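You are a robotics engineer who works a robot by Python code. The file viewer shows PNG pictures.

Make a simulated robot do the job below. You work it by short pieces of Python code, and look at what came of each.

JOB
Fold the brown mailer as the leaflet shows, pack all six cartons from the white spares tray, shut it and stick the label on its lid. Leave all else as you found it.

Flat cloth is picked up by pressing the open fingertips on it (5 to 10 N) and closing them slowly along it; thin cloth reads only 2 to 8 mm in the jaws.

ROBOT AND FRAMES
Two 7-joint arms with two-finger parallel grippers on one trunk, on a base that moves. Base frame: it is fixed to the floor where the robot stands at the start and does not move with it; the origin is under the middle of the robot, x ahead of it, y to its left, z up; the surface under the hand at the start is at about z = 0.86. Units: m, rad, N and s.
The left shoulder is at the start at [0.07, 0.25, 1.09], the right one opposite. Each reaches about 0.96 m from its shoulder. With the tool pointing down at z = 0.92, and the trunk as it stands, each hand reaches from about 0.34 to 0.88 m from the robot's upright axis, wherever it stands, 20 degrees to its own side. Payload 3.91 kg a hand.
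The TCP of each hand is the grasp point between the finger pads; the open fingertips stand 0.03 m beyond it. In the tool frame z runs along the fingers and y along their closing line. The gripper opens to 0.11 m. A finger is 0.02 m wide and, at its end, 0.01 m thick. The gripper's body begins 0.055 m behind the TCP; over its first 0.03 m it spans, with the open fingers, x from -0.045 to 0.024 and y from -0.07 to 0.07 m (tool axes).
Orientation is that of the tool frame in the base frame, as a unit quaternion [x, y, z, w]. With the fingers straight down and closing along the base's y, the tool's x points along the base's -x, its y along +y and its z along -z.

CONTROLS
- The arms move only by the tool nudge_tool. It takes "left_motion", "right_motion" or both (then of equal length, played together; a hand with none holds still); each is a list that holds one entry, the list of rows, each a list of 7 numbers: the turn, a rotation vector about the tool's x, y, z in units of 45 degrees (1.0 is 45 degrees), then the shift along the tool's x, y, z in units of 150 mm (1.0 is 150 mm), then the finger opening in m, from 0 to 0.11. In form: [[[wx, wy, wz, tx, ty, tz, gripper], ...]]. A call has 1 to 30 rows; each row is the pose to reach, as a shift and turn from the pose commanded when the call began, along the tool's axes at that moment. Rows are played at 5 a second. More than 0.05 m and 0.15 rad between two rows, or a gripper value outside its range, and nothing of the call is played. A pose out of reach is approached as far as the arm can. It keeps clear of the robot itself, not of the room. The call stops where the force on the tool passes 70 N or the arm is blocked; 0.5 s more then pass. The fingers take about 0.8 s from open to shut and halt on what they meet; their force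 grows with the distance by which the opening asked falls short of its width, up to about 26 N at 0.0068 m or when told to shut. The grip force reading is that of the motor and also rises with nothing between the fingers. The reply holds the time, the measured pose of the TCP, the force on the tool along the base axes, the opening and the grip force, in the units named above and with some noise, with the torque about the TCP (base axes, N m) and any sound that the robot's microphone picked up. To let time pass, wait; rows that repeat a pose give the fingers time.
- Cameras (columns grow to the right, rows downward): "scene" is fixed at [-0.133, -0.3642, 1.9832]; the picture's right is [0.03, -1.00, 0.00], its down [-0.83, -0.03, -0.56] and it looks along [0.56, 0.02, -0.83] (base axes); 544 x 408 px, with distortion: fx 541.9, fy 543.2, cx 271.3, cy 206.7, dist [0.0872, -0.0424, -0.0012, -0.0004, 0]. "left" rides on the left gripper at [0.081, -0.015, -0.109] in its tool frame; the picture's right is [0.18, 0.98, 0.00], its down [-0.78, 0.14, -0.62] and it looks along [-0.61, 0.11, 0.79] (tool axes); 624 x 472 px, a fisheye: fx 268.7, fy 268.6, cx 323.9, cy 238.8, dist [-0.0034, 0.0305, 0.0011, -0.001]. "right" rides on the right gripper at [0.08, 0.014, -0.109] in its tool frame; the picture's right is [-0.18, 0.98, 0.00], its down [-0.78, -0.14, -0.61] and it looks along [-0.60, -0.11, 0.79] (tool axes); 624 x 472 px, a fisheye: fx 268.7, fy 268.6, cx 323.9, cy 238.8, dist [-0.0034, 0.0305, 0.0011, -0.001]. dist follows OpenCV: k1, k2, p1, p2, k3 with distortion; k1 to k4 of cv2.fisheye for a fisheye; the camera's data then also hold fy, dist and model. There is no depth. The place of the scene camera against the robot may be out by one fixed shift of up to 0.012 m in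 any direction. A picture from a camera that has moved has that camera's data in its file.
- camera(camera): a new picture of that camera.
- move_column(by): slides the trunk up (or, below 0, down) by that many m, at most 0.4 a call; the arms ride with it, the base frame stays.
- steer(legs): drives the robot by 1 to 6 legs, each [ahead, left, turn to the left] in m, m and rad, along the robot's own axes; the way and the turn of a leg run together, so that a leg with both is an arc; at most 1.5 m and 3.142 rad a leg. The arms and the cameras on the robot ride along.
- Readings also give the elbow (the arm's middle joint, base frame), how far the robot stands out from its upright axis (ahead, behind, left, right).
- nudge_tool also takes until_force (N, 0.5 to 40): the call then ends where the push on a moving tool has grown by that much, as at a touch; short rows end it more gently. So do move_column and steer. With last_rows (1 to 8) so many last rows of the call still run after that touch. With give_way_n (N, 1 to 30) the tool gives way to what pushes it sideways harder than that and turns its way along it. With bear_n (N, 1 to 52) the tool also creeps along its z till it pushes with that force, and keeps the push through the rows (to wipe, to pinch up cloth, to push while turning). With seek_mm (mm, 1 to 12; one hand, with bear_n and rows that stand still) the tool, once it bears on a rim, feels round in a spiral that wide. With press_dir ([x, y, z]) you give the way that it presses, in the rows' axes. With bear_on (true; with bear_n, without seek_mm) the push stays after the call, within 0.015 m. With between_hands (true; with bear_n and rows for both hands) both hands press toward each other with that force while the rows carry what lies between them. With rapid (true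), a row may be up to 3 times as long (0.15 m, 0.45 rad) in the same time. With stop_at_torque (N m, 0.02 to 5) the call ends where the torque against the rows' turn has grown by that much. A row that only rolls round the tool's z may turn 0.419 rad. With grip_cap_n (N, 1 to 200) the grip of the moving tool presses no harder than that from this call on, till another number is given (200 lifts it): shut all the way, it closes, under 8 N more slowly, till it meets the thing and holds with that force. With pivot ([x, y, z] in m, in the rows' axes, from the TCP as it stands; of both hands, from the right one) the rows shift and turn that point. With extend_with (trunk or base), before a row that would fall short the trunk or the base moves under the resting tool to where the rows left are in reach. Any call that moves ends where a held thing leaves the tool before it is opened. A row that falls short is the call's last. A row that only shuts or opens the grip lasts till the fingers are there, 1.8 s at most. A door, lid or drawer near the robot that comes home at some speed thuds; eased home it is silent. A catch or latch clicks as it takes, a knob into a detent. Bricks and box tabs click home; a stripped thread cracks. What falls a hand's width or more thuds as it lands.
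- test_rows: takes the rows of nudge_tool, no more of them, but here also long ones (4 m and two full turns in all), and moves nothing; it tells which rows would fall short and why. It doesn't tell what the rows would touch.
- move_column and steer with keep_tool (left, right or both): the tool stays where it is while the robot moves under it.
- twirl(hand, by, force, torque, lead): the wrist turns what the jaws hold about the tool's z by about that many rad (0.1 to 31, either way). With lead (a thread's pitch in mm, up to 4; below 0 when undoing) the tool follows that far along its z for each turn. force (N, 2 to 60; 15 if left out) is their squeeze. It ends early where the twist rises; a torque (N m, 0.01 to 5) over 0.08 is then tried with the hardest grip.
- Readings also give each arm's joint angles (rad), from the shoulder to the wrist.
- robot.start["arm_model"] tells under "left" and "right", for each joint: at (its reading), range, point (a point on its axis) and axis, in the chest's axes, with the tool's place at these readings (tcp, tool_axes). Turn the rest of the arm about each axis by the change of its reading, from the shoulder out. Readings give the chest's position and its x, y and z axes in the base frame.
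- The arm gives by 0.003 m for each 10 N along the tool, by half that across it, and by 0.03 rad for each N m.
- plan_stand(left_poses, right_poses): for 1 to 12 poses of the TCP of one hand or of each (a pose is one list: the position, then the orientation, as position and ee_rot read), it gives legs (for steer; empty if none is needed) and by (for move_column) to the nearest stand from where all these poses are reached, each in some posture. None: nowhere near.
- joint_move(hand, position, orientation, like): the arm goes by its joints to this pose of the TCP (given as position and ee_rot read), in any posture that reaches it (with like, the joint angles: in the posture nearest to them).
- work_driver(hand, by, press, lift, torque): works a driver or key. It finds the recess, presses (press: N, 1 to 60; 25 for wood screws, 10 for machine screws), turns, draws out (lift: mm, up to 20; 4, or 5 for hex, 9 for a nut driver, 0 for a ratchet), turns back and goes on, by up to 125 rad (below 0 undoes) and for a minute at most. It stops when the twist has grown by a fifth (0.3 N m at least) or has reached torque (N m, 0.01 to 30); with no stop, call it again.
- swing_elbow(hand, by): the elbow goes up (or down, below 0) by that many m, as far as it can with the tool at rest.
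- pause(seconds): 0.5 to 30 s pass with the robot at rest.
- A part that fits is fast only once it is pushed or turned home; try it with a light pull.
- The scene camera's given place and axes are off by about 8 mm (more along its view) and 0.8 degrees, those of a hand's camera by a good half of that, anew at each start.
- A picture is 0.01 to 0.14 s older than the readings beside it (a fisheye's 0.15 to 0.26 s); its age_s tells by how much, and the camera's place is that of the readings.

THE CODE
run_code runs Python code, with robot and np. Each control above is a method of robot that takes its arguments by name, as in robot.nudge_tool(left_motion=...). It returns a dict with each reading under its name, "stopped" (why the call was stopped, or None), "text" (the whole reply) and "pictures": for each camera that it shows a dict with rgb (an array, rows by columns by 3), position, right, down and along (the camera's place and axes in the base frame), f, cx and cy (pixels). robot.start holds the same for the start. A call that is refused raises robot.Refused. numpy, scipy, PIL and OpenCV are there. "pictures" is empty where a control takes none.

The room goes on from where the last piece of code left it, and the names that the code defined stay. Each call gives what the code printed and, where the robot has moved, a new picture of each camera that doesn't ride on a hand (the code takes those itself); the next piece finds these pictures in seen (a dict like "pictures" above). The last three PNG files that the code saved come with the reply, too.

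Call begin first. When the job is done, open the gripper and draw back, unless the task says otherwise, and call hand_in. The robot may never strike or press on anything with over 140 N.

Request:
begin()

```text
The code runs in /workdir/runs/start0.
time: 0.0
left_position: [0.6199, 0.0075, 1.1018]
left_ee_rot: [0.0, 1.0, 0.001, -0.001]
left_wrist_force: [-0.3, 0.3, -0.2]
left_torque: [-0.01, 0.0, 0.01]
left_width: 0.11
left_grasp_force: 0.1
left_joint angles: [1.663, 0.192, -1.155, 1.335, 1.559, -2.012, 1.161]
left_elbow: [0.4634, 0.3076, 1.1355]
right_position: [0.3746, -0.4042, 1.0691]
right_ee_rot: [0.0, 1.0, 0.0, 0.0]
right_wrist_force: [-0.4, -0.1, 0.5]
right_torque: [0.02, 0.02, 0.03]
right_width: 0.1101
right_grasp_force: 0.1
right_joint angles: [1.508, 1.433, -0.949, 2.225, -1.216, 2.011, -2.272]
right_elbow: [0.1396, -0.6444, 1.0949]
trunk travel left (down, up): [-0.525, 0.415]
robot x, y, heading: [0.0034, 0.0, -0.002]
stands out: [0.673, 0.29, 0.389, 0.723]
chest position: [0.0046, -0.0028, 1.0889]
chest axes: [[1.0, 0.0, -0.0035], [0.0, 1.0, 0.0016], [0.0035, -0.0016, 1.0]]
at 0 s; pictures: scene
```

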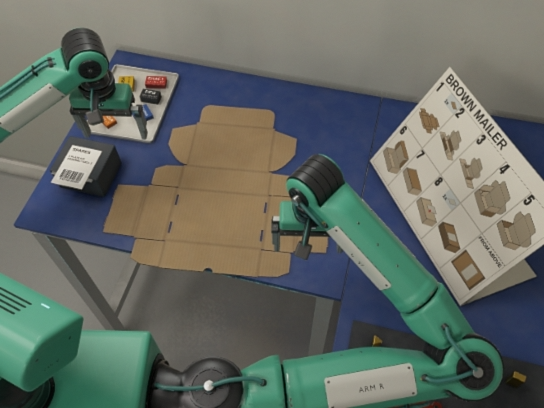

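```python
from PIL import Image
import cv2, json
print(robot.start.keys())
print(robot.start['arm_model'])
def save(p,name,s=1):
    im=Image.fromarray(p['rgb'] if isinstance(p,dict) else p)
    if s!=1: im=im.resize((int(im.width*s),int(im.height*s)),Image.LANCZOS)
    im.save(name)
for c in ['scene','left','right']:
    r=robot.camera(camera=c)
    p=r['pictures'][c]
    print({k:v for k,v in p.items() if k!='rgb'})
    save(p,c+'.png',2)
print(r['text'])
print(r.keys())
```

```text
dict_keys(['stopped', 'text', 'time', 'left_position', 'left_ee_rot', 'left_wrist_force', 'left_torque', 'left_width', 'left_grasp_force', 'left_joint angles', 'left_elbow', 'right_position', 'right_ee_rot', 'right_wrist_force', 'right_torque', 'right_width', 'right_grasp_force', 'right_joint angles', 'right_elbow', 'trunk travel left (down, up)', 'robot x, y, heading', 'stands out', 'chest position', 'chest axes', 'pictures', 'arm_model'])
{'left': {'at': [1.66365, 0.19164, -1.15471, 1.33535, 1.5584, -2.01202, 1.15977], 'range': [[-1.15192, 2.96706], [-0.40143, 2.56563], [-2.56563, 2.56563], [0.03491, 2.51327], [-2.86234, 2.86234], [-2.00713, 2.00713], [-3.00197, 3.00197]], 'point': [[0.0662, 0.1762, 0.0003], [0.0662, 0.2518, 0.0002], [0.1834, 0.2746, 0.0115], [0.4597, 0.31, 0.0462], [0.5206, 0.2199, 0.0971], [0.6108, 0.0116, 0.2055], [0.6111, 0.0114, 0.1505]], 'axis': [[0.0, -1.0, 0.0016], [-0.0962, 0.0016, 0.9954], [-0.9771, -0.1906, -0.0942], [0.1646, -0.3983, -0.9024], [-0.3587, 0.8281, -0.4309], [-0.9167, -0.3995, -0.0047], [-0.006, 0.0021, 1.0]], 'slides': [False, False, False, False, False, False, False], 'tcp': [0.612, 0.0112, 0.0155], 'tool_axes': [[-1.0, 0.0, -0.006], [0.0, 1.0, -0.0021], [0.006, -0.0021, -1.0]]}, 'right': {'at': [1.50814, 1.43222, -0.94876, 2.22477, -1.21649, 2.01062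, -2.27242], 'range': [[-1.15192, 2.96706], [-0.40143, 2.56563], [-2.56563, 2.56563], [0.03491, 2.51327], [-2.86234, 2.86234], [-2.00713, 2.00713], [-3.00197, 3.00197]], 'point': [[0.0662, -0.1726, 0.0008], [0.0662, -0.2482, 0.001], [0.0827, -0.3671, 0.0002], [0.1381, -0.6421, 0.009], [0.2193, -0.5745, 0.066], [0.3655, -0.4003, 0.1737], [0.3659, -0.4005, 0.1187]], 'axis': [[0.0, -1.0, 0.0016], [-0.0591, -0.0016, -0.9982], [0.1379, -0.9904, -0.0066], [-0.528, -0.0791, 0.8456], [0.5812, 0.6923, 0.4277], [-0.7639, 0.6453, -0.0064], [0.0062, -0.0026, -1.0]], 'slides': [False, False, False, False, False, False, False], 'tcp': [0.3667, -0.4008, -0.0163], 'tool_axes': [[-1.0, -0.0002, -0.0062], [-0.0002, 1.0, -0.0026], [0.0062, -0.0026, -1.0]]}}
{'position': array([-0.133 , -0.3642,  1.9832]), 'right': array([ 0.0304, -0.9995,  0.    ]), 'down': array([-0.8297, -0.0252, -0.5577]), 'along': array([ 0.5574,  0.017 , -0.8301]), 'f': 541.9, 'cx': 271.3, 'cy': 206.7, 'fy': 543.2, 'dist': array([ 0.0872, -0.0424, -0.0012, -0.0004,  0.    ]), 'model': 'radial', 'age_s': 0.11}
{'position': array([ 0.5382, -0.0053,  1.2109]), 'right': array([-0.1772,  0.9842,  0.0012]), 'down': array([0.7769, 0.1392, 0.6141]), 'along': array([ 0.6042,  0.1096, -0.7893]), 'f': 268.7, 'cx': 323.9, 'cy': 238.8, 'fy': 268.6, 'dist': array([-0.0034,  0.0305,  0.0011, -0.001 ]), 'model': 'fisheye', 'age_s': 0.213}
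{'position': array([ 0.293 , -0.3913,  1.1779]), 'right': array([1.777e-01, 9.841e-01, 4.000e-04]), 'down': array([ 0.7767, -0.1405,  0.614 ]), 'along': array([ 0.6042, -0.1088, -0.7894]), 'f': 268.7, 'cx': 323.9, 'cy': 238.8, 'fy': 268.6, 'dist': array([-0.0034,  0.0305,  0.0011, -0.001 ]), 'model': 'fisheye', 'age_s': 0.197}
taken
dict_keys(['stopped', 'text', 'taken', 'pictures'])
at 0 s; pictures: scene.png, left.png, right.png
```

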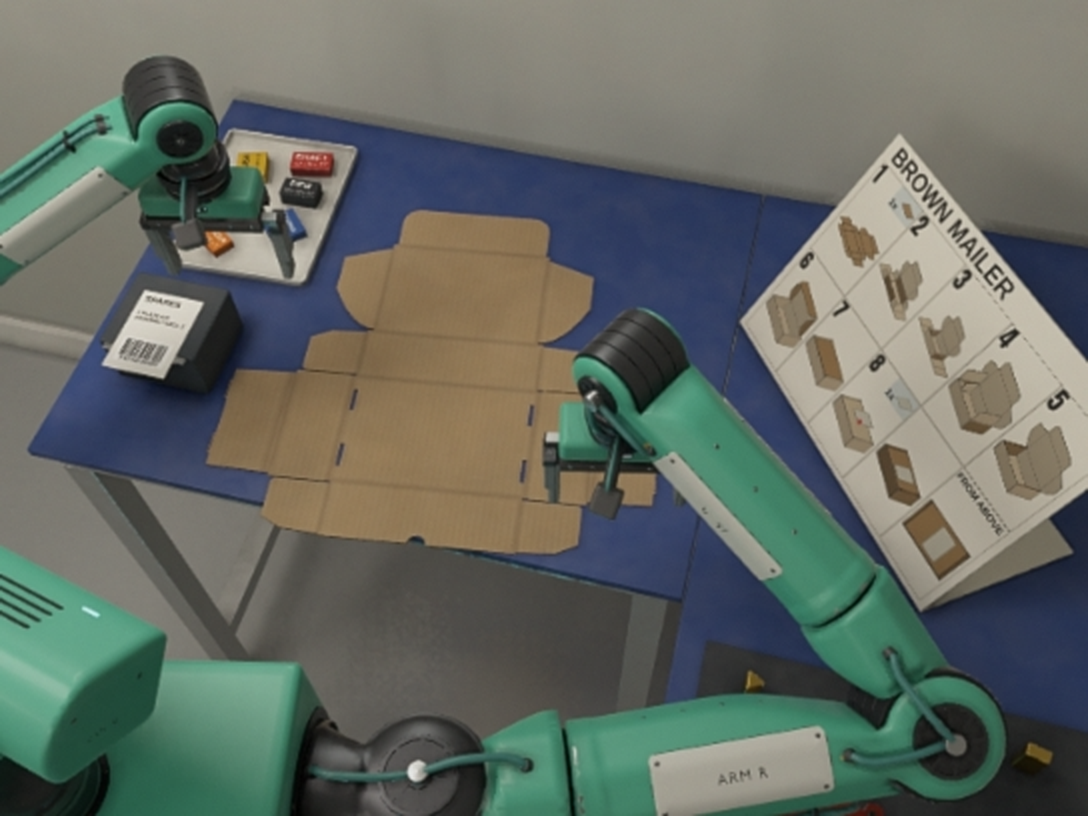

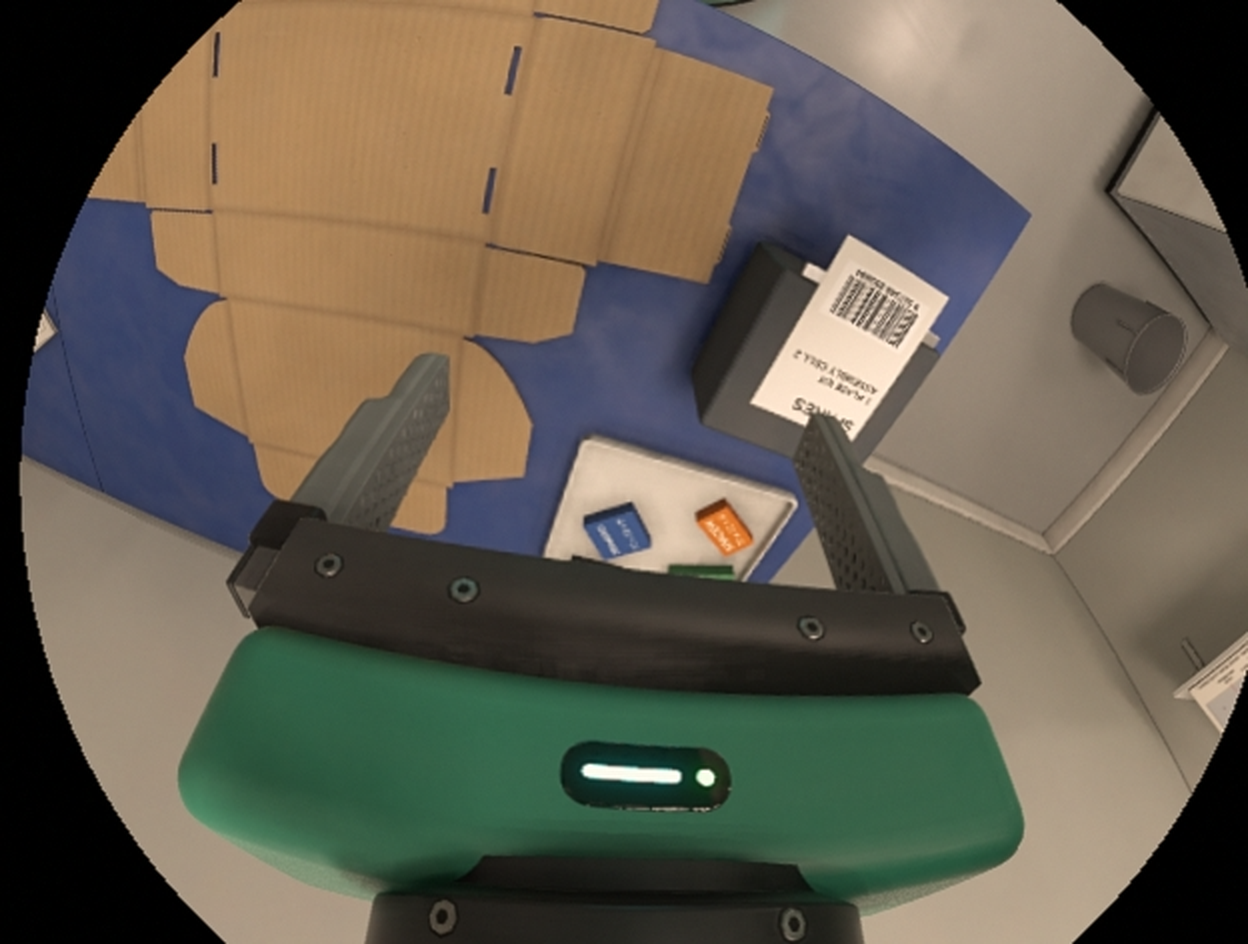

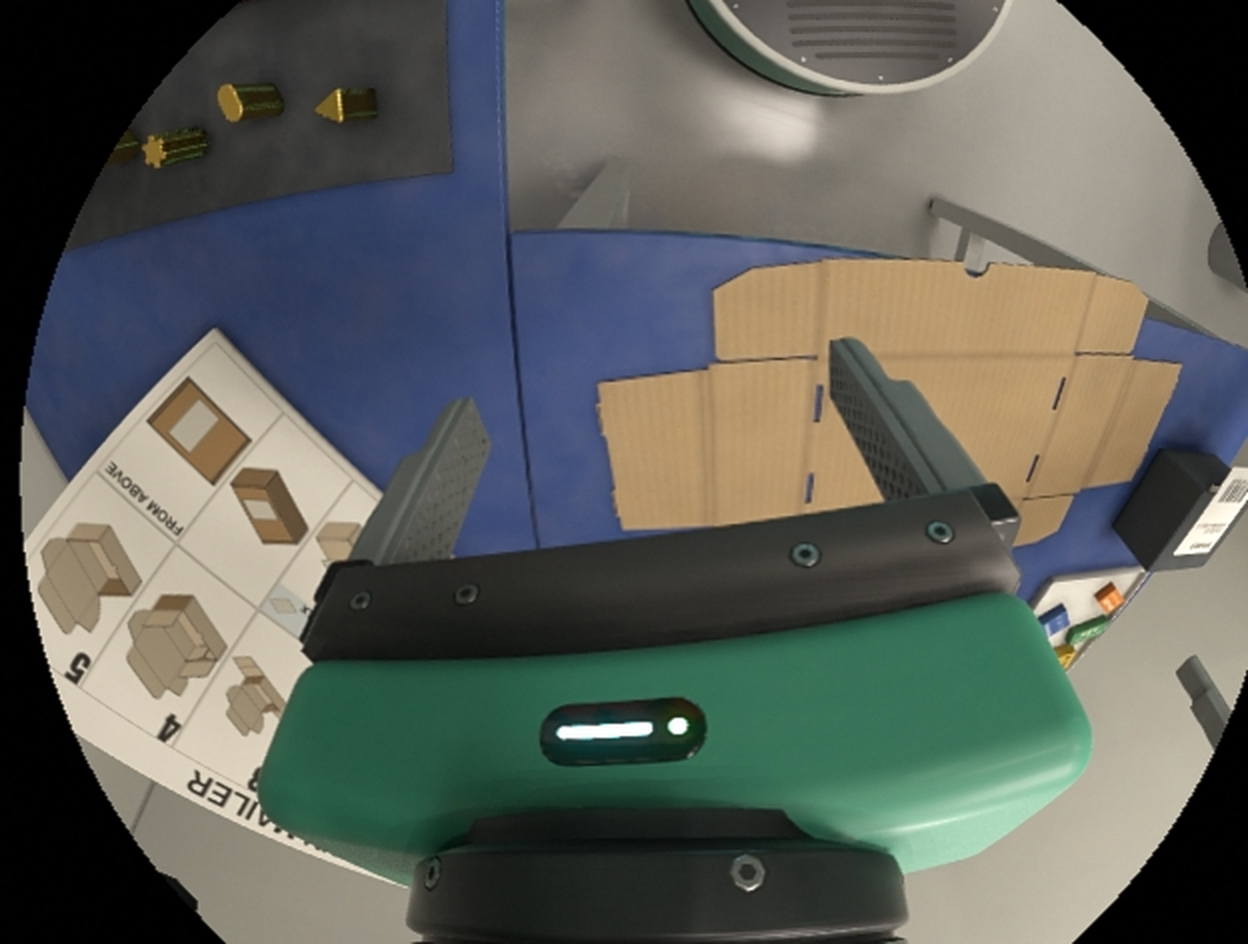

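```python
from scipy.spatial.transform import Rotation as Rot, Slerp
np.set_printoptions(precision=4,suppress=True,linewidth=160)
def ray(p,u,v):
    K=np.array([[p['f'],0,p['cx']],[0,p['fy'],p['cy']],[0,0,1.]])
    if p['model']=='fisheye':
        x=(u-p['cx'])/p['f']; y=(v-p['cy'])/p['fy']; td=np.hypot(x,y); k=p['dist']; t=td
        for _ in range(20):
            f=t*(1+k[0]*t**2+k[1]*t**4+k[2]*t**6+k[3]*t**8)-td
            t-=f/(1+3*k[0]*t**2+5*k[1]*t**4+7*k[2]*t**6+9*k[3]*t**8)
        s=np.sin(t)/max(td,1e-9); d=np.array([x*s,y*s,np.cos(t)])
    else:
        q=cv2.undistortPoints(np.array([[[u,v]]],float),K,np.array(p['dist'])).ravel(); d=np.array([q[0],q[1],1.])
    w=d[0]*p['right']+d[1]*p['down']+d[2]*p['along']
    return np.array(p['position']),w/np.linalg.norm(w)
def onz(p,u,v,z):
    o,d=ray(p,u,v); return o+d*(z-o[2])/d[2]
def proj(p,X):
    X=np.atleast_2d(np.array(X,float))-p['position']
    c=np.stack([X@p['right'],X@p['down'],X@p['along']],1)
    k=p['dist']
    if p['model']=='fisheye':
        r=np.hypot(c[:,0],c[:,1]); t=np.arctan2(r,c[:,2]); td=t*(1+k[0]*t**2+k[1]*t**4+k[2]*t**6+k[3]*t**8)
        x=c[:,0]/np.maximum(r,1e-9)*td; y=c[:,1]/np.maximum(r,1e-9)*td
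    else:
        a=c[:,0]/c[:,2]; b=c[:,1]/c[:,2]; r2=a*a+b*b; g=1+k[0]*r2+k[1]*r2**2+k[4]*r2**3
        x=a*g+2*k[2]*a*b+k[3]*(r2+2*a*a); y=b*g+k[2]*(r2+2*b*b)+2*k[3]*a*b
    return np.stack([x*p['f']+p['cx'],y*p['fy']+p['cy']],1)
def tri(obs):
    A=np.zeros((3,3));b=np.zeros(3);R=[]
    for p,u,v in obs:
        o,d=ray(p,u,v); M=np.eye(3)-np.outer(d,d); A+=M; b+=M@o; R.append((M,o))
    X=np.linalg.solve(A,b)
    return X,[round(float(np.linalg.norm(M@(X-o))),4) for M,o in R]
def cam(c): return robot.camera(camera=c)['pictures'][c]
def ortho(p,x0,x1,y0,y1,z,res=0.001,grid=0.05):
    # top view: up=+x, left=+y
    xs=np.arange(x1,x0,-res); ys=np.arange(y1,y0,-res)
    Y,X=np.meshgrid(ys,xs); P=np.stack([X.ravel(),Y.ravel(),np.full(X.size,z)],1)
    uv=proj(p,P).astype(np.float32)
    im=cv2.remap(p['rgb'],uv[:,0].reshape(X.shape),uv[:,1].reshape(X.shape),cv2.INTER_CUBIC).copy()
    if grid:
        for x in np.arange(np.ceil(x0/grid)*grid,x1,grid):
            r=int(round((x1-x)/res)); cv2.line(im,(0,r),(12,r),(255,255,0),1); cv2.putText(im,'%.2f'%x,(14,r+4),0,0.4,(255,255,0),1)
            for y in np.arange(np.ceil(y0/grid)*grid,y1,grid):
                c=int(round((y1-y)/res)); cv2.drawMarker(im,(c,r),(255,255,0),cv2.MARKER_CROSS,5,1)
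        for y in np.arange(np.ceil(y0/grid)*grid,y1,grid):
            c=int(round((y1-y)/res)); cv2.putText(im,'%.2f'%y,(c-16,12),0,0.4,(255,255,0),1)
    return im
S0=cam('scene');L0=cam('left');R0=cam('right')
for nm,uv in dict(tl=(898,134),bl=(741,320),br=(921,609),foot=(1073,551)).items():
    print(nm,onz(S0,uv[0]/2,uv[1]/2,0.86))
# slots
print(tri([(S0,354/2,399/2),(L0,490/2,190/2),(R0,1034/2,467/2)]))
print(tri([(S0,340/2,454/2),(L0,514/2,70/2),(R0,1059/2,393/2)]))
print(tri([(S0,531/2,415/2),(L0,214/2,163/2),(R0,810/2,487/2)]))
print(tri([(S0,523/2,471/2),(L0,216/2,54/2),(R0,819/2,403/2)]))
print(tri([(S0,921/2,609/2),(R0,215/2,329/2)]))
save(ortho(S0,0.1,0.95,-0.9,0.35,0.86),'o.png')
```

```text
tl [ 1.135  -0.8534  0.86  ]
bl [ 0.7772 -0.5985  0.86  ]
br [ 0.3746 -0.7661  0.86  ]
foot [ 0.452  -0.9468  0.86  ]
(array([ 0.5997, -0.1001,  0.8704]), [0.0255, 0.0081, 0.0181])
(array([ 0.522 , -0.0945,  0.8717]), [0.023, 0.0085, 0.0166])
(array([ 0.5831, -0.3179,  0.8684]), [0.0265, 0.0085, 0.0181])
(array([ 0.504 , -0.311 ,  0.8712]), [0.0248, 0.0085, 0.0166])
(array([ 0.3536, -0.7553,  0.8591]), [0.021, 0.021])
at 0 s; pictures: o.png
```

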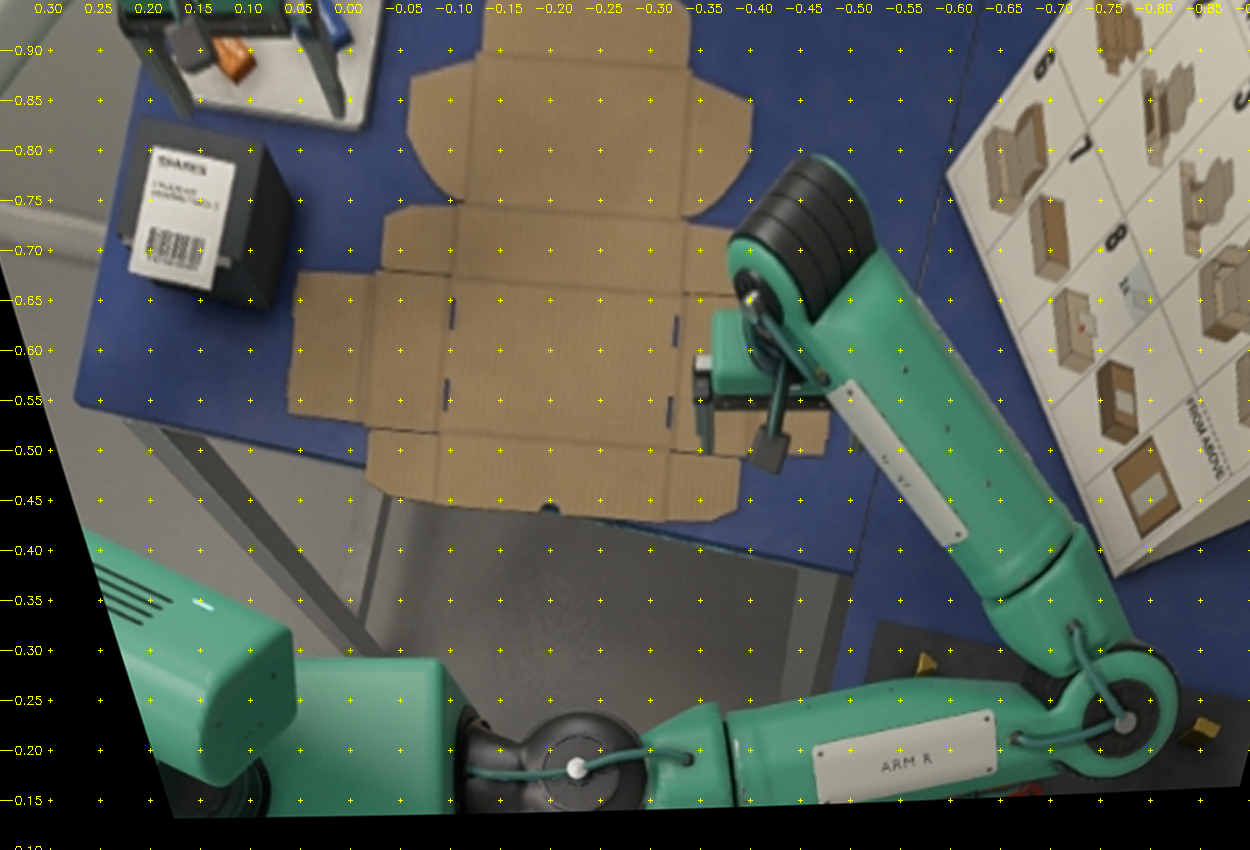

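```python
ST=dict(robot.start)
CMD={h:[np.array(ST[h+'_position'],float),Rot.from_quat(ST[h+'_ee_rot']),0.11] for h in ['left','right']}
def upd(r):
    for k,v in r.items():
        if k!='pictures': ST[k]=v
def sync(h):
    CMD[h][0]=np.array(ST[h+'_position'],float); CMD[h][1]=Rot.from_quat(ST[h+'_ee_rot'])
def mkR(z,y=None,x=None):
    z=np.array(z,float); z/=np.linalg.norm(z)
    if y is not None:
        y=np.array(y,float); y-=z*(y@z); y/=np.linalg.norm(y); x=np.cross(y,z)
    else:
        x=np.array(x,float); x-=z*(x@z); x/=np.linalg.norm(x); y=np.cross(z,x)
    return Rot.from_matrix(np.stack([x,y,z],1))
def torows(h,poses):
    p0,R0,_=CMD[h]
    return [[*map(float,(R0.inv()*R).as_rotvec()/(np.pi/4)),*map(float,R0.inv().apply(np.array(p)-p0)/0.15),float(g)] for p,R,g in poses]
def nsteps(a,b,ds,da):
    return max(1,int(np.ceil(max(np.linalg.norm(np.array(a[0])-b[0])/ds,(a[1].inv()*b[1]).magnitude()/da)-1e-6)))
def interp(a,b,n):
    w=(a[1].inv()*b[1]).as_rotvec()
    return [(a[0]+(np.array(b[0])-a[0])*t,a[1]*Rot.from_rotvec(w*t),b[2]) for t in np.arange(1,n+1)/n]
def fill(h,wp,prev=None):
    prev=prev or CMD[h]
    p,R,g=(list(wp)+[None,None])[:3]
    return (prev[0] if p is None else np.array(p,float),prev[1] if R is None else R,prev[2] if g is None else g)
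def path(h,wps,ds=0.035,da=0.12):
    out=[];a=tuple(CMD[h])
    for w in wps:
        b=fill(h,w,a); out+=interp(a,b,nsteps(a,b,ds,da)); a=b
    return out
def brief(r,hs):
    s=''
    for h in hs:
        e=(CMD[h][1].inv()*Rot.from_quat(ST[h+'_ee_rot'])).magnitude()
        s+=f"{h[0].upper()} p={np.array(ST[h+'_position'])} err={np.round((np.array(ST[h+'_position'])-CMD[h][0])*1000,1)} ae={e:.3f} F={ST[h+'_wrist_force']} T={ST[h+'_torque']} w={ST[h+'_width']} g={ST[h+'_grasp_force']}\n"
    known=('time','left_','right_','trunk travel','robot x','stands out','chest')
    extra=[l for l in r['text'].split('\n') if not l.startswith(known)]
    print(s+('STOP '+str(r['stopped'])+' ' if r['stopped'] else '')+' | '.join(extra),end='\n' if (extra or r['stopped']) else '')
def play(L=None,R=None,quiet=False,**kw):
    D={h:P for h,P in (('left',L),('right',R)) if P}
    n=max(len(P) for P in D.values())
    for h in D: D[h]=list(D[h])+[D[h][-1]]*(n-len(D[h]))
    nch=int(np.ceil(n/30)); sz=int(np.ceil(n/nch))
    for i in range(0,n,sz):
        a={h+'_motion':[torows(h,P[i:i+sz])] for h,P in D.items()}
        r=robot.nudge_tool(**a,**kw); upd(r)
        for h,P in D.items(): CMD[h]=list(P[min(i+sz,n)-1])
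        bad=r['stopped'] or any(np.linalg.norm(np.array(ST[h+'_position'])-CMD[h][0])>0.012 or (CMD[h][1].inv()*Rot.from_quat(ST[h+'_ee_rot'])).magnitude()>0.08 for h in D)
        if bad or any(k in kw for k in ('bear_n','give_way_n')):
            brief(r,D.keys())
            for h in D: sync(h)
            if bad:
                r['bad']=True
            return r
    if not quiet: brief(r,D.keys())
    return r
def go(h,*wps,ds=0.035,da=0.12,hold=0,**kw):
    P=path(h,wps,ds,da); P+= [P[-1]]*hold
    return play(**{h[0].upper():P},**kw)
def go2(wl,wr,ds=0.035,da=0.12,**kw):
    a={'left':tuple(CMD['left']),'right':tuple(CMD['right'])};O={'left':[],'right':[]}
    for l,r in zip(wl,wr):
        b={'left':fill('left',l,a['left']),'right':fill('right',r,a['right'])}
        n=max(nsteps(a[h],b[h],ds,da) for h in a)
        for h in a: O[h]+=interp(a[h],b[h],n)
        a=b
    return play(O['left'],O['right'],**kw)
def test(h,*wps):
    P=[];a=tuple(CMD[h])
    for w in wps: a=fill(h,w,a); P.append(a)
    r=robot.test_rows(**{h+'_motion':[torows(h,P)]}); print(r['text']); return r
DOWN=mkR([0,0,-1],y=[0,1,0])
nrm=np.array([-0.36,0.88,0.32]); nrm/=np.linalg.norm(nrm)
Rl=mkR([0.33,-0.80,-0.55],x=[0,0,1])
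print(Rl.as_matrix())
Cc=np.array([0.575,-0.72,1.01])+nrm*0.27+np.array([0,0,0.05])
pl=Cc-Rl.apply([0.08,0.014,-0.109]); print(Cc,pl)
test('right',(pl,Rl))
```

```text
[[ 0.2045 -0.9244  0.3218]
 [-0.4959 -0.3813 -0.7802]
 [ 0.844   0.     -0.5364]]
[ 0.4781 -0.4832  1.1461] [ 0.5098 -0.5232  1.0201]
right hand would fall short: row 1 (row 1: joint 6, 7 at its end (1 is at the shoulder); short by 0.122 m and 1.396 rad; another posture of the arm reaches the last pose; with extend_with the robot looks for a place from which the rows are in reach)
at 0 s; pictures: scene
```

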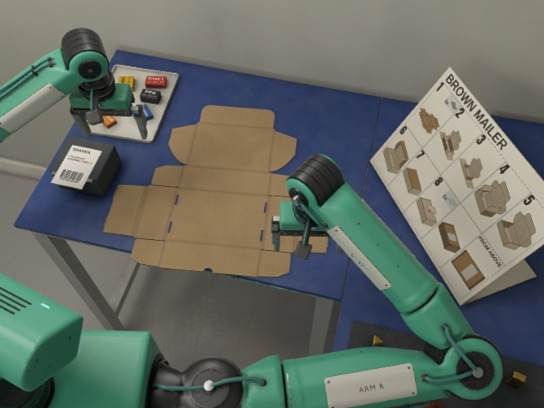

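```python
AM=robot.start['arm_model']
def rodr(a,t):
    K=np.array([[0,-a[2],a[1]],[a[2],0,-a[0]],[-a[1],a[0],0]]); return np.eye(3)+np.sin(t)*K+(1-np.cos(t))*K@K
AMn={h:dict(at=np.array(AM[h]['at']),rng=np.array(AM[h]['range']),pt=np.array(AM[h]['point']),ax=np.array(AM[h]['axis'])/np.linalg.norm(AM[h]['axis'],axis=1)[:,None],tcp=np.array(AM[h]['tcp']),T=Rot.from_matrix(np.array(AM[h]['tool_axes']).T).as_matrix()) for h in AM}
def chest(): return np.array(ST['chest position']),Rot.from_matrix(np.array(ST['chest axes']).T).as_matrix()
def fk(h,q,ch=None):
    m=AMn[h]; t,R=ch or chest(); t=t.copy(); P=[];A=[]
    for i in range(7):
        p=R@m['pt'][i]+t; a=R@m['ax'][i]; P.append(p);A.append(a)
        Q=rodr(a,q[i]-m['at'][i]); R=Q@R; t=Q@(t-p)+p
    return R@m['tcp']+t,R@m['T'],np.array(P),np.array(A)
def ik(h,p,R,q0,ch=None,it=60,cent=0.02):
    m=AMn[h]; q=np.array(q0,float); Rm=R.as_matrix(); lo,hi=m['rng'].T; ch=ch or chest()
    for k in range(it):
        t,Q,P,A=fk(h,q,ch)
        e=np.r_[p-t,0.3*cv2.Rodrigues(Rm@Q.T)[0].ravel()]
        if np.linalg.norm(e)<2e-4 and (k>8 or cent==0): break
        J=np.vstack([np.cross(A,t-P).T,0.3*A.T])
        w=np.ones(7)
        for _ in range(3):
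            Jw=J*w; Ji=Jw.T@np.linalg.inv(Jw@Jw.T+1e-4*np.eye(6))
            u=(q-(lo+hi)/2)/((hi-lo)/2)
            dq=w*(Ji@e+(np.eye(7)-Ji@Jw)@(-cent*10*u**5*w)*(k<it-10))
            bl=((q+dq>hi)&(q>=hi-1e-6))|((q+dq<lo)&(q<=lo+1e-6))
            if not (bl&(w>0)).any(): break
            w[bl]=0
        q=np.clip(q+dq*min(1,0.4/max(np.abs(dq).max(),1e-9)),lo,hi)
    t,Q,P,A=fk(h,q,ch); e=np.r_[p-t,0.3*cv2.Rodrigues(Rm@Q.T)[0].ravel()]
    return q,np.linalg.norm(e),P
def iks(h,p,R,n=30,ch=None,show=True):
    rs=np.random.RandomState(0); lo,hi=AMn[h]['rng'].T; out=[]
    for i in range(n):
        q,e,P=ik(h,np.array(p,float),R,ST[h+'_joint angles'] if i==0 else lo+(hi-lo)*rs.rand(7),ch)
        if e<2e-3 and not any(np.abs(q-o[0]).max()<0.6 for o in out): out.append((q,min((q-lo).min(),(hi-q).min()),P,i))
    if show:
        for q,mg,P,i in out: print(i,np.round(q,2),'margin %.2f'%mg,'elbow',np.round(P[3],2),'wrist',np.round(P[5],2))
    return out
for h in ['left','right']:
    t,Q,P,A=fk(h,ST[h+'_joint angles']); print(t,ST[h+'_position'],P[3],ST[h+'_elbow'])
iks('right',pl,Rl);print()
Rl2=mkR([0.33,-0.80,-0.55],x=[0,0,-1]); pl2=np.array([0.575,-0.72,1.01])+nrm*0.27-Rl2.apply([0.08,0.014,-0.109]);print(pl2)
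iks('right',pl2,Rl2);print()
Rl3=mkR([0.33,-0.80,-0.55],x=[-1,-0.4,0]); pl3=np.array([0.575,-0.72,1.06])+nrm*0.27-Rl3.apply([0.08,0.014,-0.109]);print(pl3)
iks('right',pl3,Rl3);
test('right',(pl3,Rl3))
```

```text
[0.6167 0.0086 1.1018] [0.6199, 0.0075, 1.1018] [0.4645 0.3073 1.1337] [0.4634, 0.3076, 1.1355]
[ 0.371  -0.4038  1.0705] [0.3746, -0.4042, 1.0691] [ 0.1424 -0.645   1.0964] [0.1396, -0.6444, 1.0949]
1 [ 1.45  1.32 -1.34  2.16 -2.53  2.    1.72] margin 0.00 elbow [ 0.19 -0.63  1.08] wrist [ 0.45 -0.37  1.12]
3 [ 0.73 -0.11  0.46  2.16  2.19  1.64  0.04] margin 0.29 elbow [ 0.35 -0.21  0.8 ] wrist [ 0.45 -0.37  1.12]
4 [ 0.9  -0.38  0.7   2.16 -1.09 -1.35  3.  ] margin 0.00 elbow [ 0.38 -0.11  0.87] wrist [ 0.45 -0.38  1.12]
5 [ 0.58  0.33  0.17  2.16 -0.62 -2.   -2.74] margin 0.01 elbow [ 0.29 -0.38  0.79] wrist [ 0.45 -0.37  1.12]
6 [ 1.44  1.32 -1.33  2.16  0.61 -2.01 -1.42] margin 0.00 elbow [ 0.19 -0.63  1.08] wrist [ 0.45 -0.38  1.12]
11 [ 2.47 -0.31  2.52  2.16  1.07 -0.24 -0.12] margin 0.05 elbow [ 0.32 -0.14  1.38] wrist [ 0.45 -0.37  1.12]
12 [-0.48  2.12  0.33  2.16  0.96 -1.61 -1.03] margin 0.35 elbow [ 0.19 -0.59  1.27] wrist [ 0.45 -0.38  1.12]
14 [ 2.39 -0.4   2.42  2.16 -2.43  0.14 -2.83] margin 0.00 elbow [ 0.34 -0.11  1.35] wrist [ 0.45 -0.38  1.12]
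18 [-0.4   2.33  0.13  2.16 -2.08  1.41  2.24] margin 0.24 elbow [ 0.2  -0.54  1.34] wrist [ 0.45 -0.38  1.12]

[ 0.5166 -0.6132  1.1052]
0 [ 1.5   1.41 -1.17  1.98 -2.5   1.9  -1.74] margin 0.11 elbow [ 0.15 -0.64  1.09] wrist [ 0.46 -0.47  1.21]
1 [ 2.49 -0.23  2.26  1.98 -2.61 -0.    0.24] margin 0.17 elbow [ 0.32 -0.17  1.39] wrist [ 0.46 -0.47  1.21]
2 [-0.13  2.31 -0.06  1.98  1.14 -1.26  1.9 ] margin 0.26 elbow [ 0.12 -0.55  1.35] wrist [ 0.46 -0.47  1.21]
4 [ 2.48 -0.23  2.26  1.98  1.21  0.    2.7 ] margin 0.17 elbow [ 0.32 -0.17  1.39] wrist [ 0.46 -0.47  1.21]
6 [ 0.91  0.2   0.46  1.98 -0.77 -1.78 -0.01] margin 0.22 elbow [ 0.39 -0.34  0.86] wrist [ 0.46 -0.46  1.21]
11 [ 2.49 -0.23  2.26  1.98  2.59 -0.    1.32] margin 0.17 elbow [ 0.32 -0.17  1.39] wrist [ 0.46 -0.47  1.21]
13 [ 0.84  0.36  0.36  1.98  2.51  1.9  -3.  ] margin 0.00 elbow [ 0.36 -0.4   0.86] wrist [ 0.46 -0.46  1.21]
16 [ 1.19 -0.18  0.82  1.98  2.06  1.37  2.83] margin 0.17 elbow [ 0.44 -0.19  0.96] wrist [ 0.46 -0.46  1.21]
18 [ 1.58  1.42 -1.25  1.98  0.65 -1.89  1.41] margin 0.12 elbow [ 0.15 -0.64  1.1 ] wrist [ 0.46 -0.47  1.21]
19 [-0.41  1.81  0.59  1.98  0.83 -1.73  1.6 ] margin 0.28 elbow [ 0.13 -0.64  1.18] wrist [ 0.46 -0.47  1.21]
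26 [-0.73  1.74  0.96  1.98 -2.38  1.8  -1.61] margin 0.21 elbow [ 0.14 -0.64  1.15] wrist [ 0.46 -0.47  1.21]
29 [ 2.33  1.41 -2.09  1.98 -2.39  1.81 -1.63] margin 0.20 elbow [ 0.14 -0.64  1.14] wrist [ 0.46 -0.47  1.21]

[ 0.59   -0.5449  1.0999]
0 [ 2.3   1.11 -2.19  1.86 -2.25  1.76 -2.97] margin 0.03 elbow [ 0.22 -0.6   1.21] wrist [ 0.53 -0.4   1.2 ]
4 [ 2.41 -0.36  2.34  1.86 -0.21  0.18  2.72] margin 0.04 elbow [ 0.33 -0.12  1.36] wrist [ 0.53 -0.4   1.2 ]
6 [ 1.61  1.17 -1.32  1.86  0.61 -1.98 -0.07] margin 0.03 elbow [ 0.24 -0.61  1.1 ] wrist [ 0.53 -0.4   1.2 ]
7 [ 1.14 -0.28  0.68  1.86 -1.2  -1.37 -1.62] margin 0.12 elbow [ 0.43 -0.15  0.94] wrist [ 0.53 -0.4   1.2 ]
11 [ 2.5  -0.27  2.47  1.86  2.31 -0.25  0.13] margin 0.10 elbow [ 0.32 -0.16  1.39] wrist [ 0.53 -0.4   1.2 ]
12 [-0.5   2.25  0.42  1.86  1.11 -1.5   0.34] margin 0.31 elbow [ 0.21 -0.56  1.31] wrist [ 0.53 -0.4   1.2 ]
14 [ 2.55 -0.19  2.57  1.86 -1.11  0.33 -2.81] margin 0.00 elbow [ 0.3  -0.19  1.41] wrist [ 0.53 -0.4   1.2 ]
16 [ 0.98 -0.03  0.42  1.86  2.15  1.65  1.66] margin 0.36 elbow [ 0.41 -0.25  0.88] wrist [ 0.53 -0.4   1.2 ]
every row is in reach
at 0 s; pictures: scene
```

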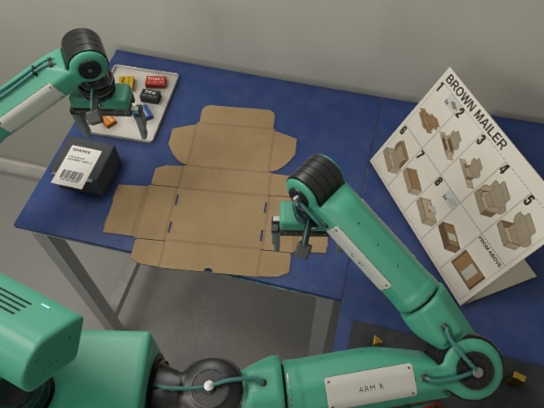

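```python
def col(by,**kw):
    r=robot.move_column(by=by,**kw); upd(r); sync('left'); sync('right'); brief(r,['left','right']); print('chest',ST['chest position']); return r
col(0.12)
test('right',(pl3,Rl3))
go('right',(pl3,Rl3))
print(ST['right_joint angles'],ST['chest position'])
A1=cam('right'); save(A1,'a.png',2)
```

```text
L p=[0.6195 0.0078 1.2196] err=[0. 0. 0.] ae=0.000 F=[-0.5, 0.1, -0.7] T=[-0.01, 0.0, -0.01] w=0.11 g=0.1
R p=[ 0.3753 -0.4046  1.1883] err=[0. 0. 0.] ae=0.000 F=[0.2, 0.2, -0.1] T=[0.04, 0.0, 0.03] w=0.1101 g=0.0
chest [0.0038, -0.0023, 1.2093]
every row is in reach
R p=[ 0.5894 -0.5453  1.1006] err=[-0.6 -0.4  0.7] ae=0.003 F=[-0.3, 0.4, 0.3] T=[0.02, -0.02, 0.0] w=0.1101 g=0.1
right joints allow a turn about the tool's z of: [6.283, -0.175]
[1.765, 1.204, -1.826, 1.915, -2.498, 1.778, -2.89] [0.0047, -0.0029, 1.2117]
at 5 s; pictures: scene, a.png
```

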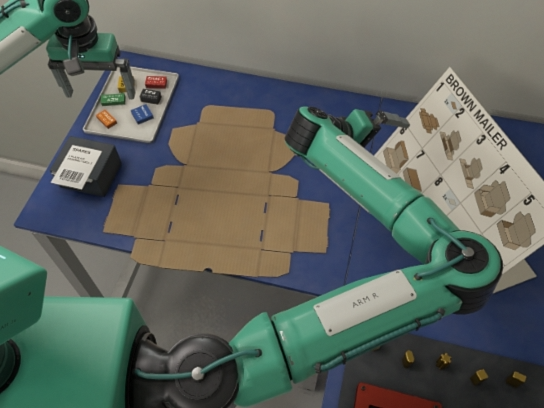

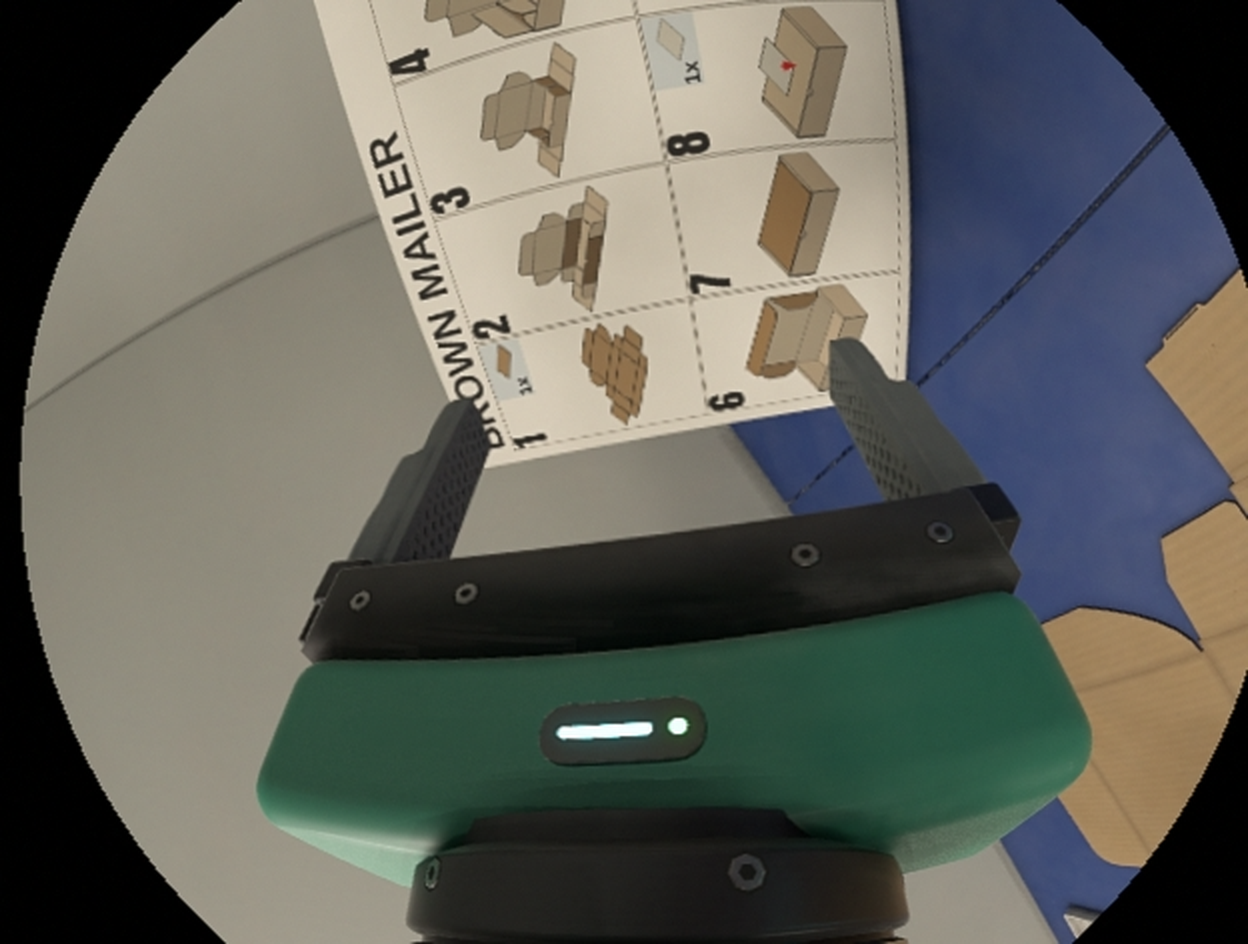

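```python
def rect(p,c,ex,ey,w,h,res):
    a=np.arange(-w/2,w/2,res); b=np.arange(-h/2,h/2,res); A,B=np.meshgrid(a,b)
    P=np.array(c)+A.reshape(-1,1)*np.array(ex)+B.reshape(-1,1)*np.array(ey)
    uv=proj(p,P).astype(np.float32)
    return cv2.remap(p['rgb'],uv[:,0].reshape(A.shape),uv[:,1].reshape(A.shape),cv2.INTER_CUBIC)
ex=np.cross([0,0,1],nrm); ex/=np.linalg.norm(ex); ey=np.cross(ex,nrm); print(ex,ey)
lc=np.array([0.575,-0.72,1.01])
go('right',(pl3-nrm*0.055+ex*0.0+ey*(-0.0),))
A2=cam('right')
save(rect(A2,lc-ex*0.08,ex,ey,0.34,0.32,0.0003),'a.png')
test('right',(pl3-nrm*0.055+ex*0.14,))
```

```text
[-0.9255 -0.3786  0.    ] [-0.1208  0.2952 -0.9478]
R p=[ 0.6082 -0.5928  1.0855] err=[-1.6  0.3  3.2] ae=0.003 F=[-0.3, -0.3, 0.5] T=[-0.02, 0.02, 0.02] w=0.1101 g=0.2
right joints allow a turn about the tool's z of: [6.283, 0.0]
right hand would fall short: row 1 (row 1: joint 7 at its end (1 is at the shoulder); short by 0.017 m and 0.0 rad; another posture of the arm reaches the last pose; with extend_with the robot looks for a place from which the rows are in reach)
at 6 s; pictures: scene, a.png
```

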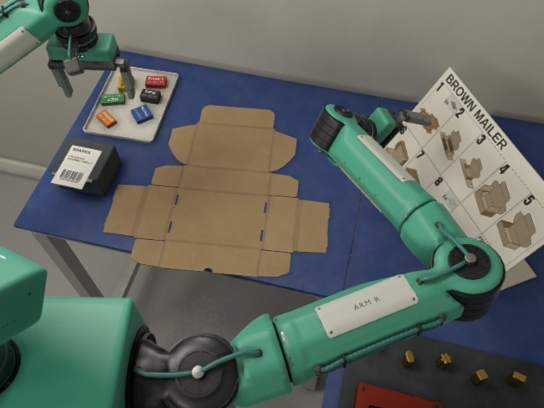

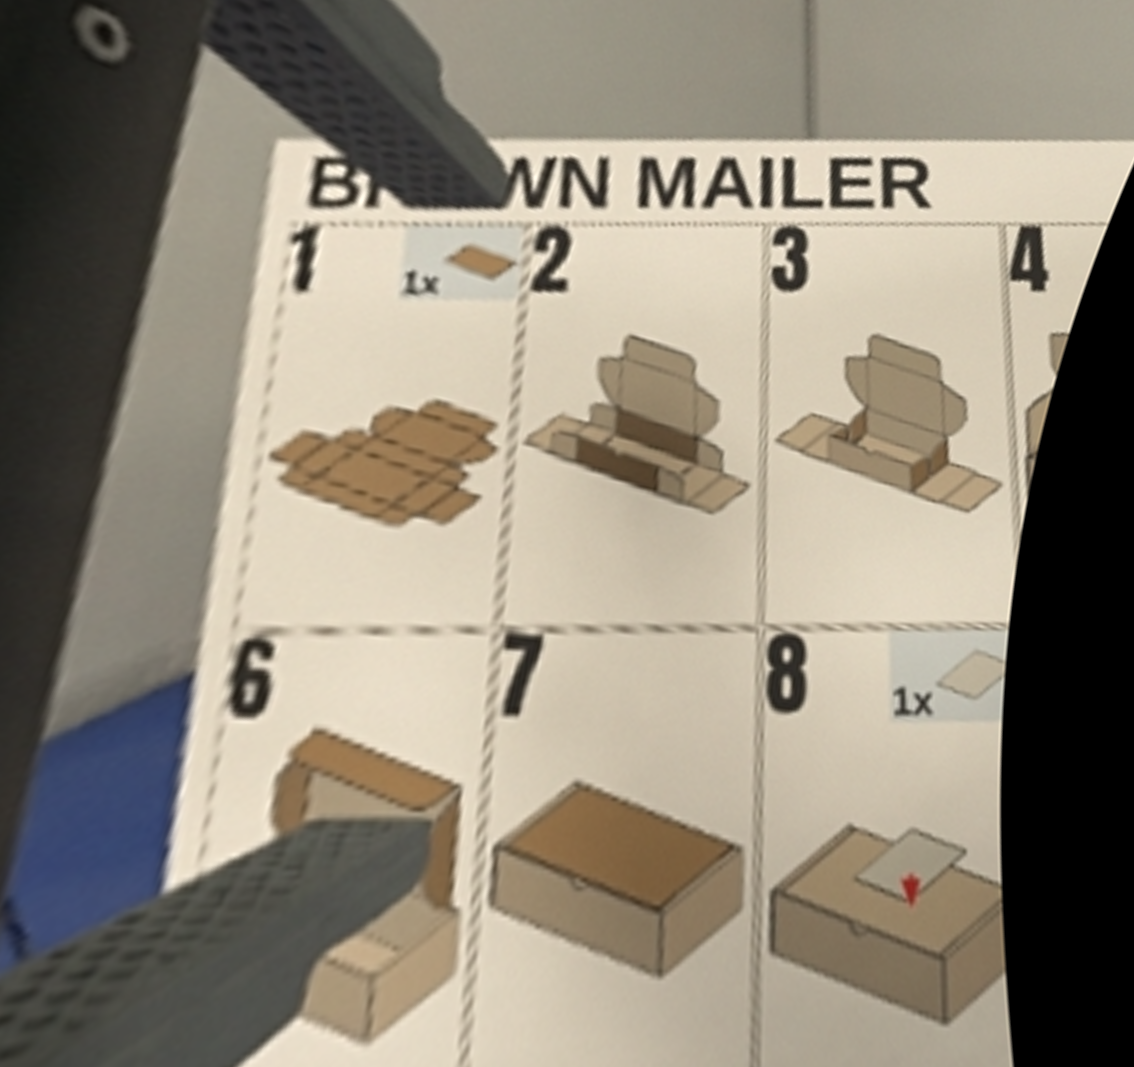

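```python
Rl4=Rl3*Rot.from_rotvec([0,0,0.5])
p4=pl3-nrm*0.045+ex*0.16+ey*0.02
test('right',(p4,Rl4))
go('right',(p4,Rl4))
A3=cam('right')
save(rect(A3,lc+ex*0.1,ex,ey,0.30,0.34,0.0003),'a.png')
print(ST['right_elbow'])
```

```text
every row is in reach
R p=[ 0.4546 -0.6364  1.0697] err=[-1.1  2.6  3.1] ae=0.010 F=[-0.3, 0.0, -0.2] T=[-0.01, 0.01, -0.03] w=0.1101 g=0.0
right joints allow a turn about the tool's z of: [5.411, -0.524]
[0.0581, -0.6492, 1.2039]
at 7 s; pictures: scene, a.png
```

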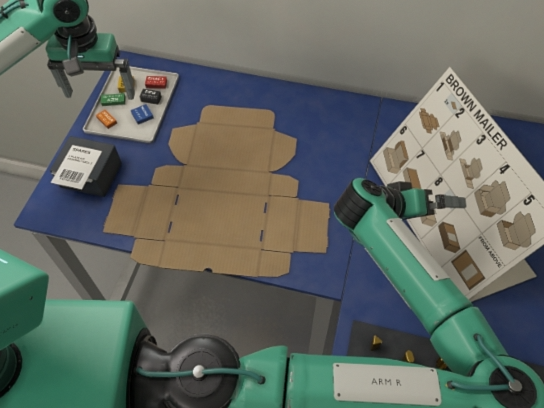

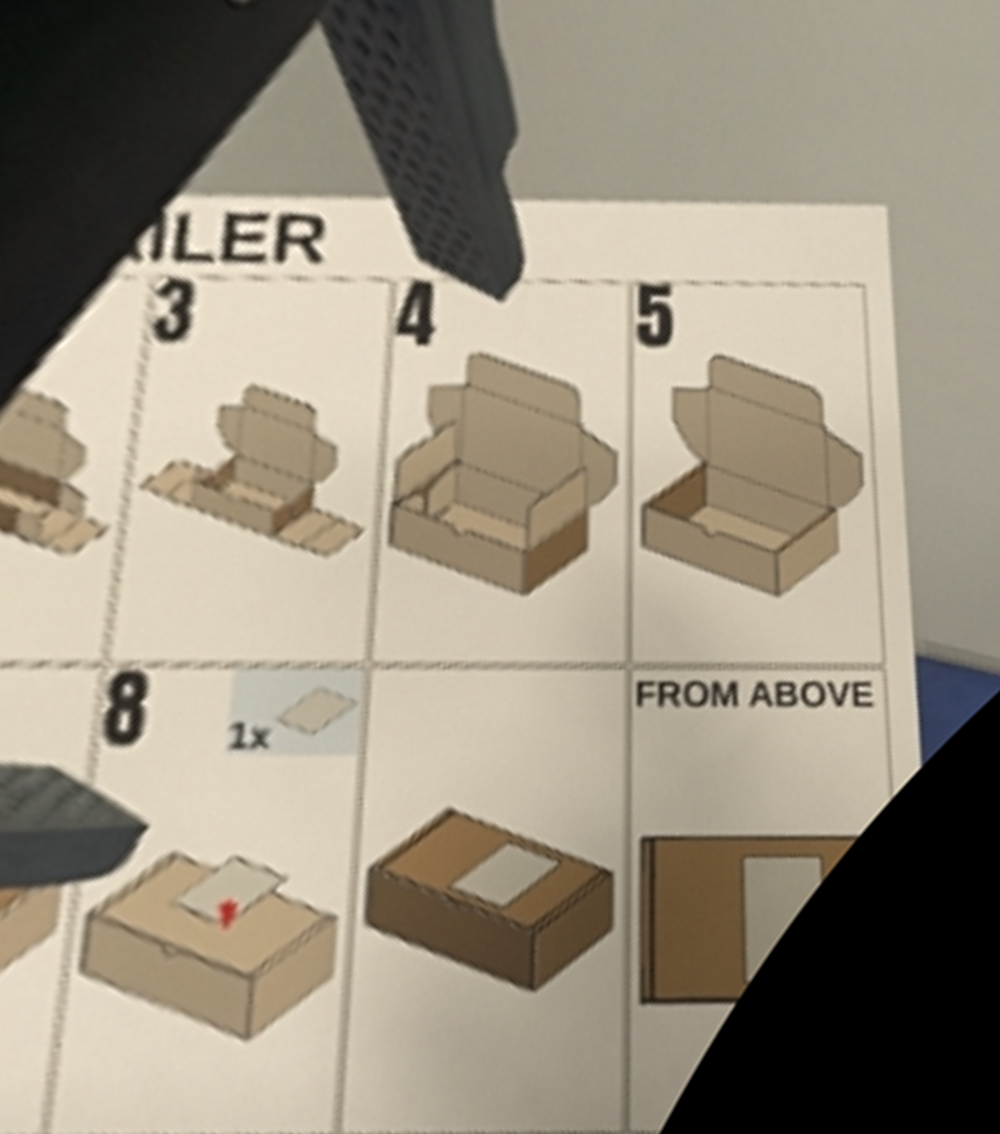

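```python
p5=pl3-nrm*0.03+ex*0.2+ey*0.04
test('right',(p5,Rl4))
go('right',(p5,Rl4))
A4=cam('right')
save(rect(A4,lc+ex*0.13+ey*0.07,ex,ey,0.24,0.16,0.0002),'a.png')
save(rect(A1,lc-ex*0.13+ey*0.07,ex,ey,0.24,0.16,0.0002),'b.png')
S1=cam('scene'); save(rect(S1,lc+np.array([0.015,-0.005,0]),ex,ey,0.5,0.36,0.0004),'c.png')
print(ST['right_elbow'])
```

```text
every row is in reach
R p=[ 0.4093 -0.6333  1.0558] err=[-1.6  1.8  3.4] ae=0.008 F=[0.1, 0.2, -0.6] T=[-0.02, -0.03, 0.0] w=0.1101 g=0.0
right joints allow a turn about the tool's z of: [5.76, -0.524]
[0.0125, -0.6447, 1.1962]
at 8 s; pictures: scene, a.png, b.png, c.png
```

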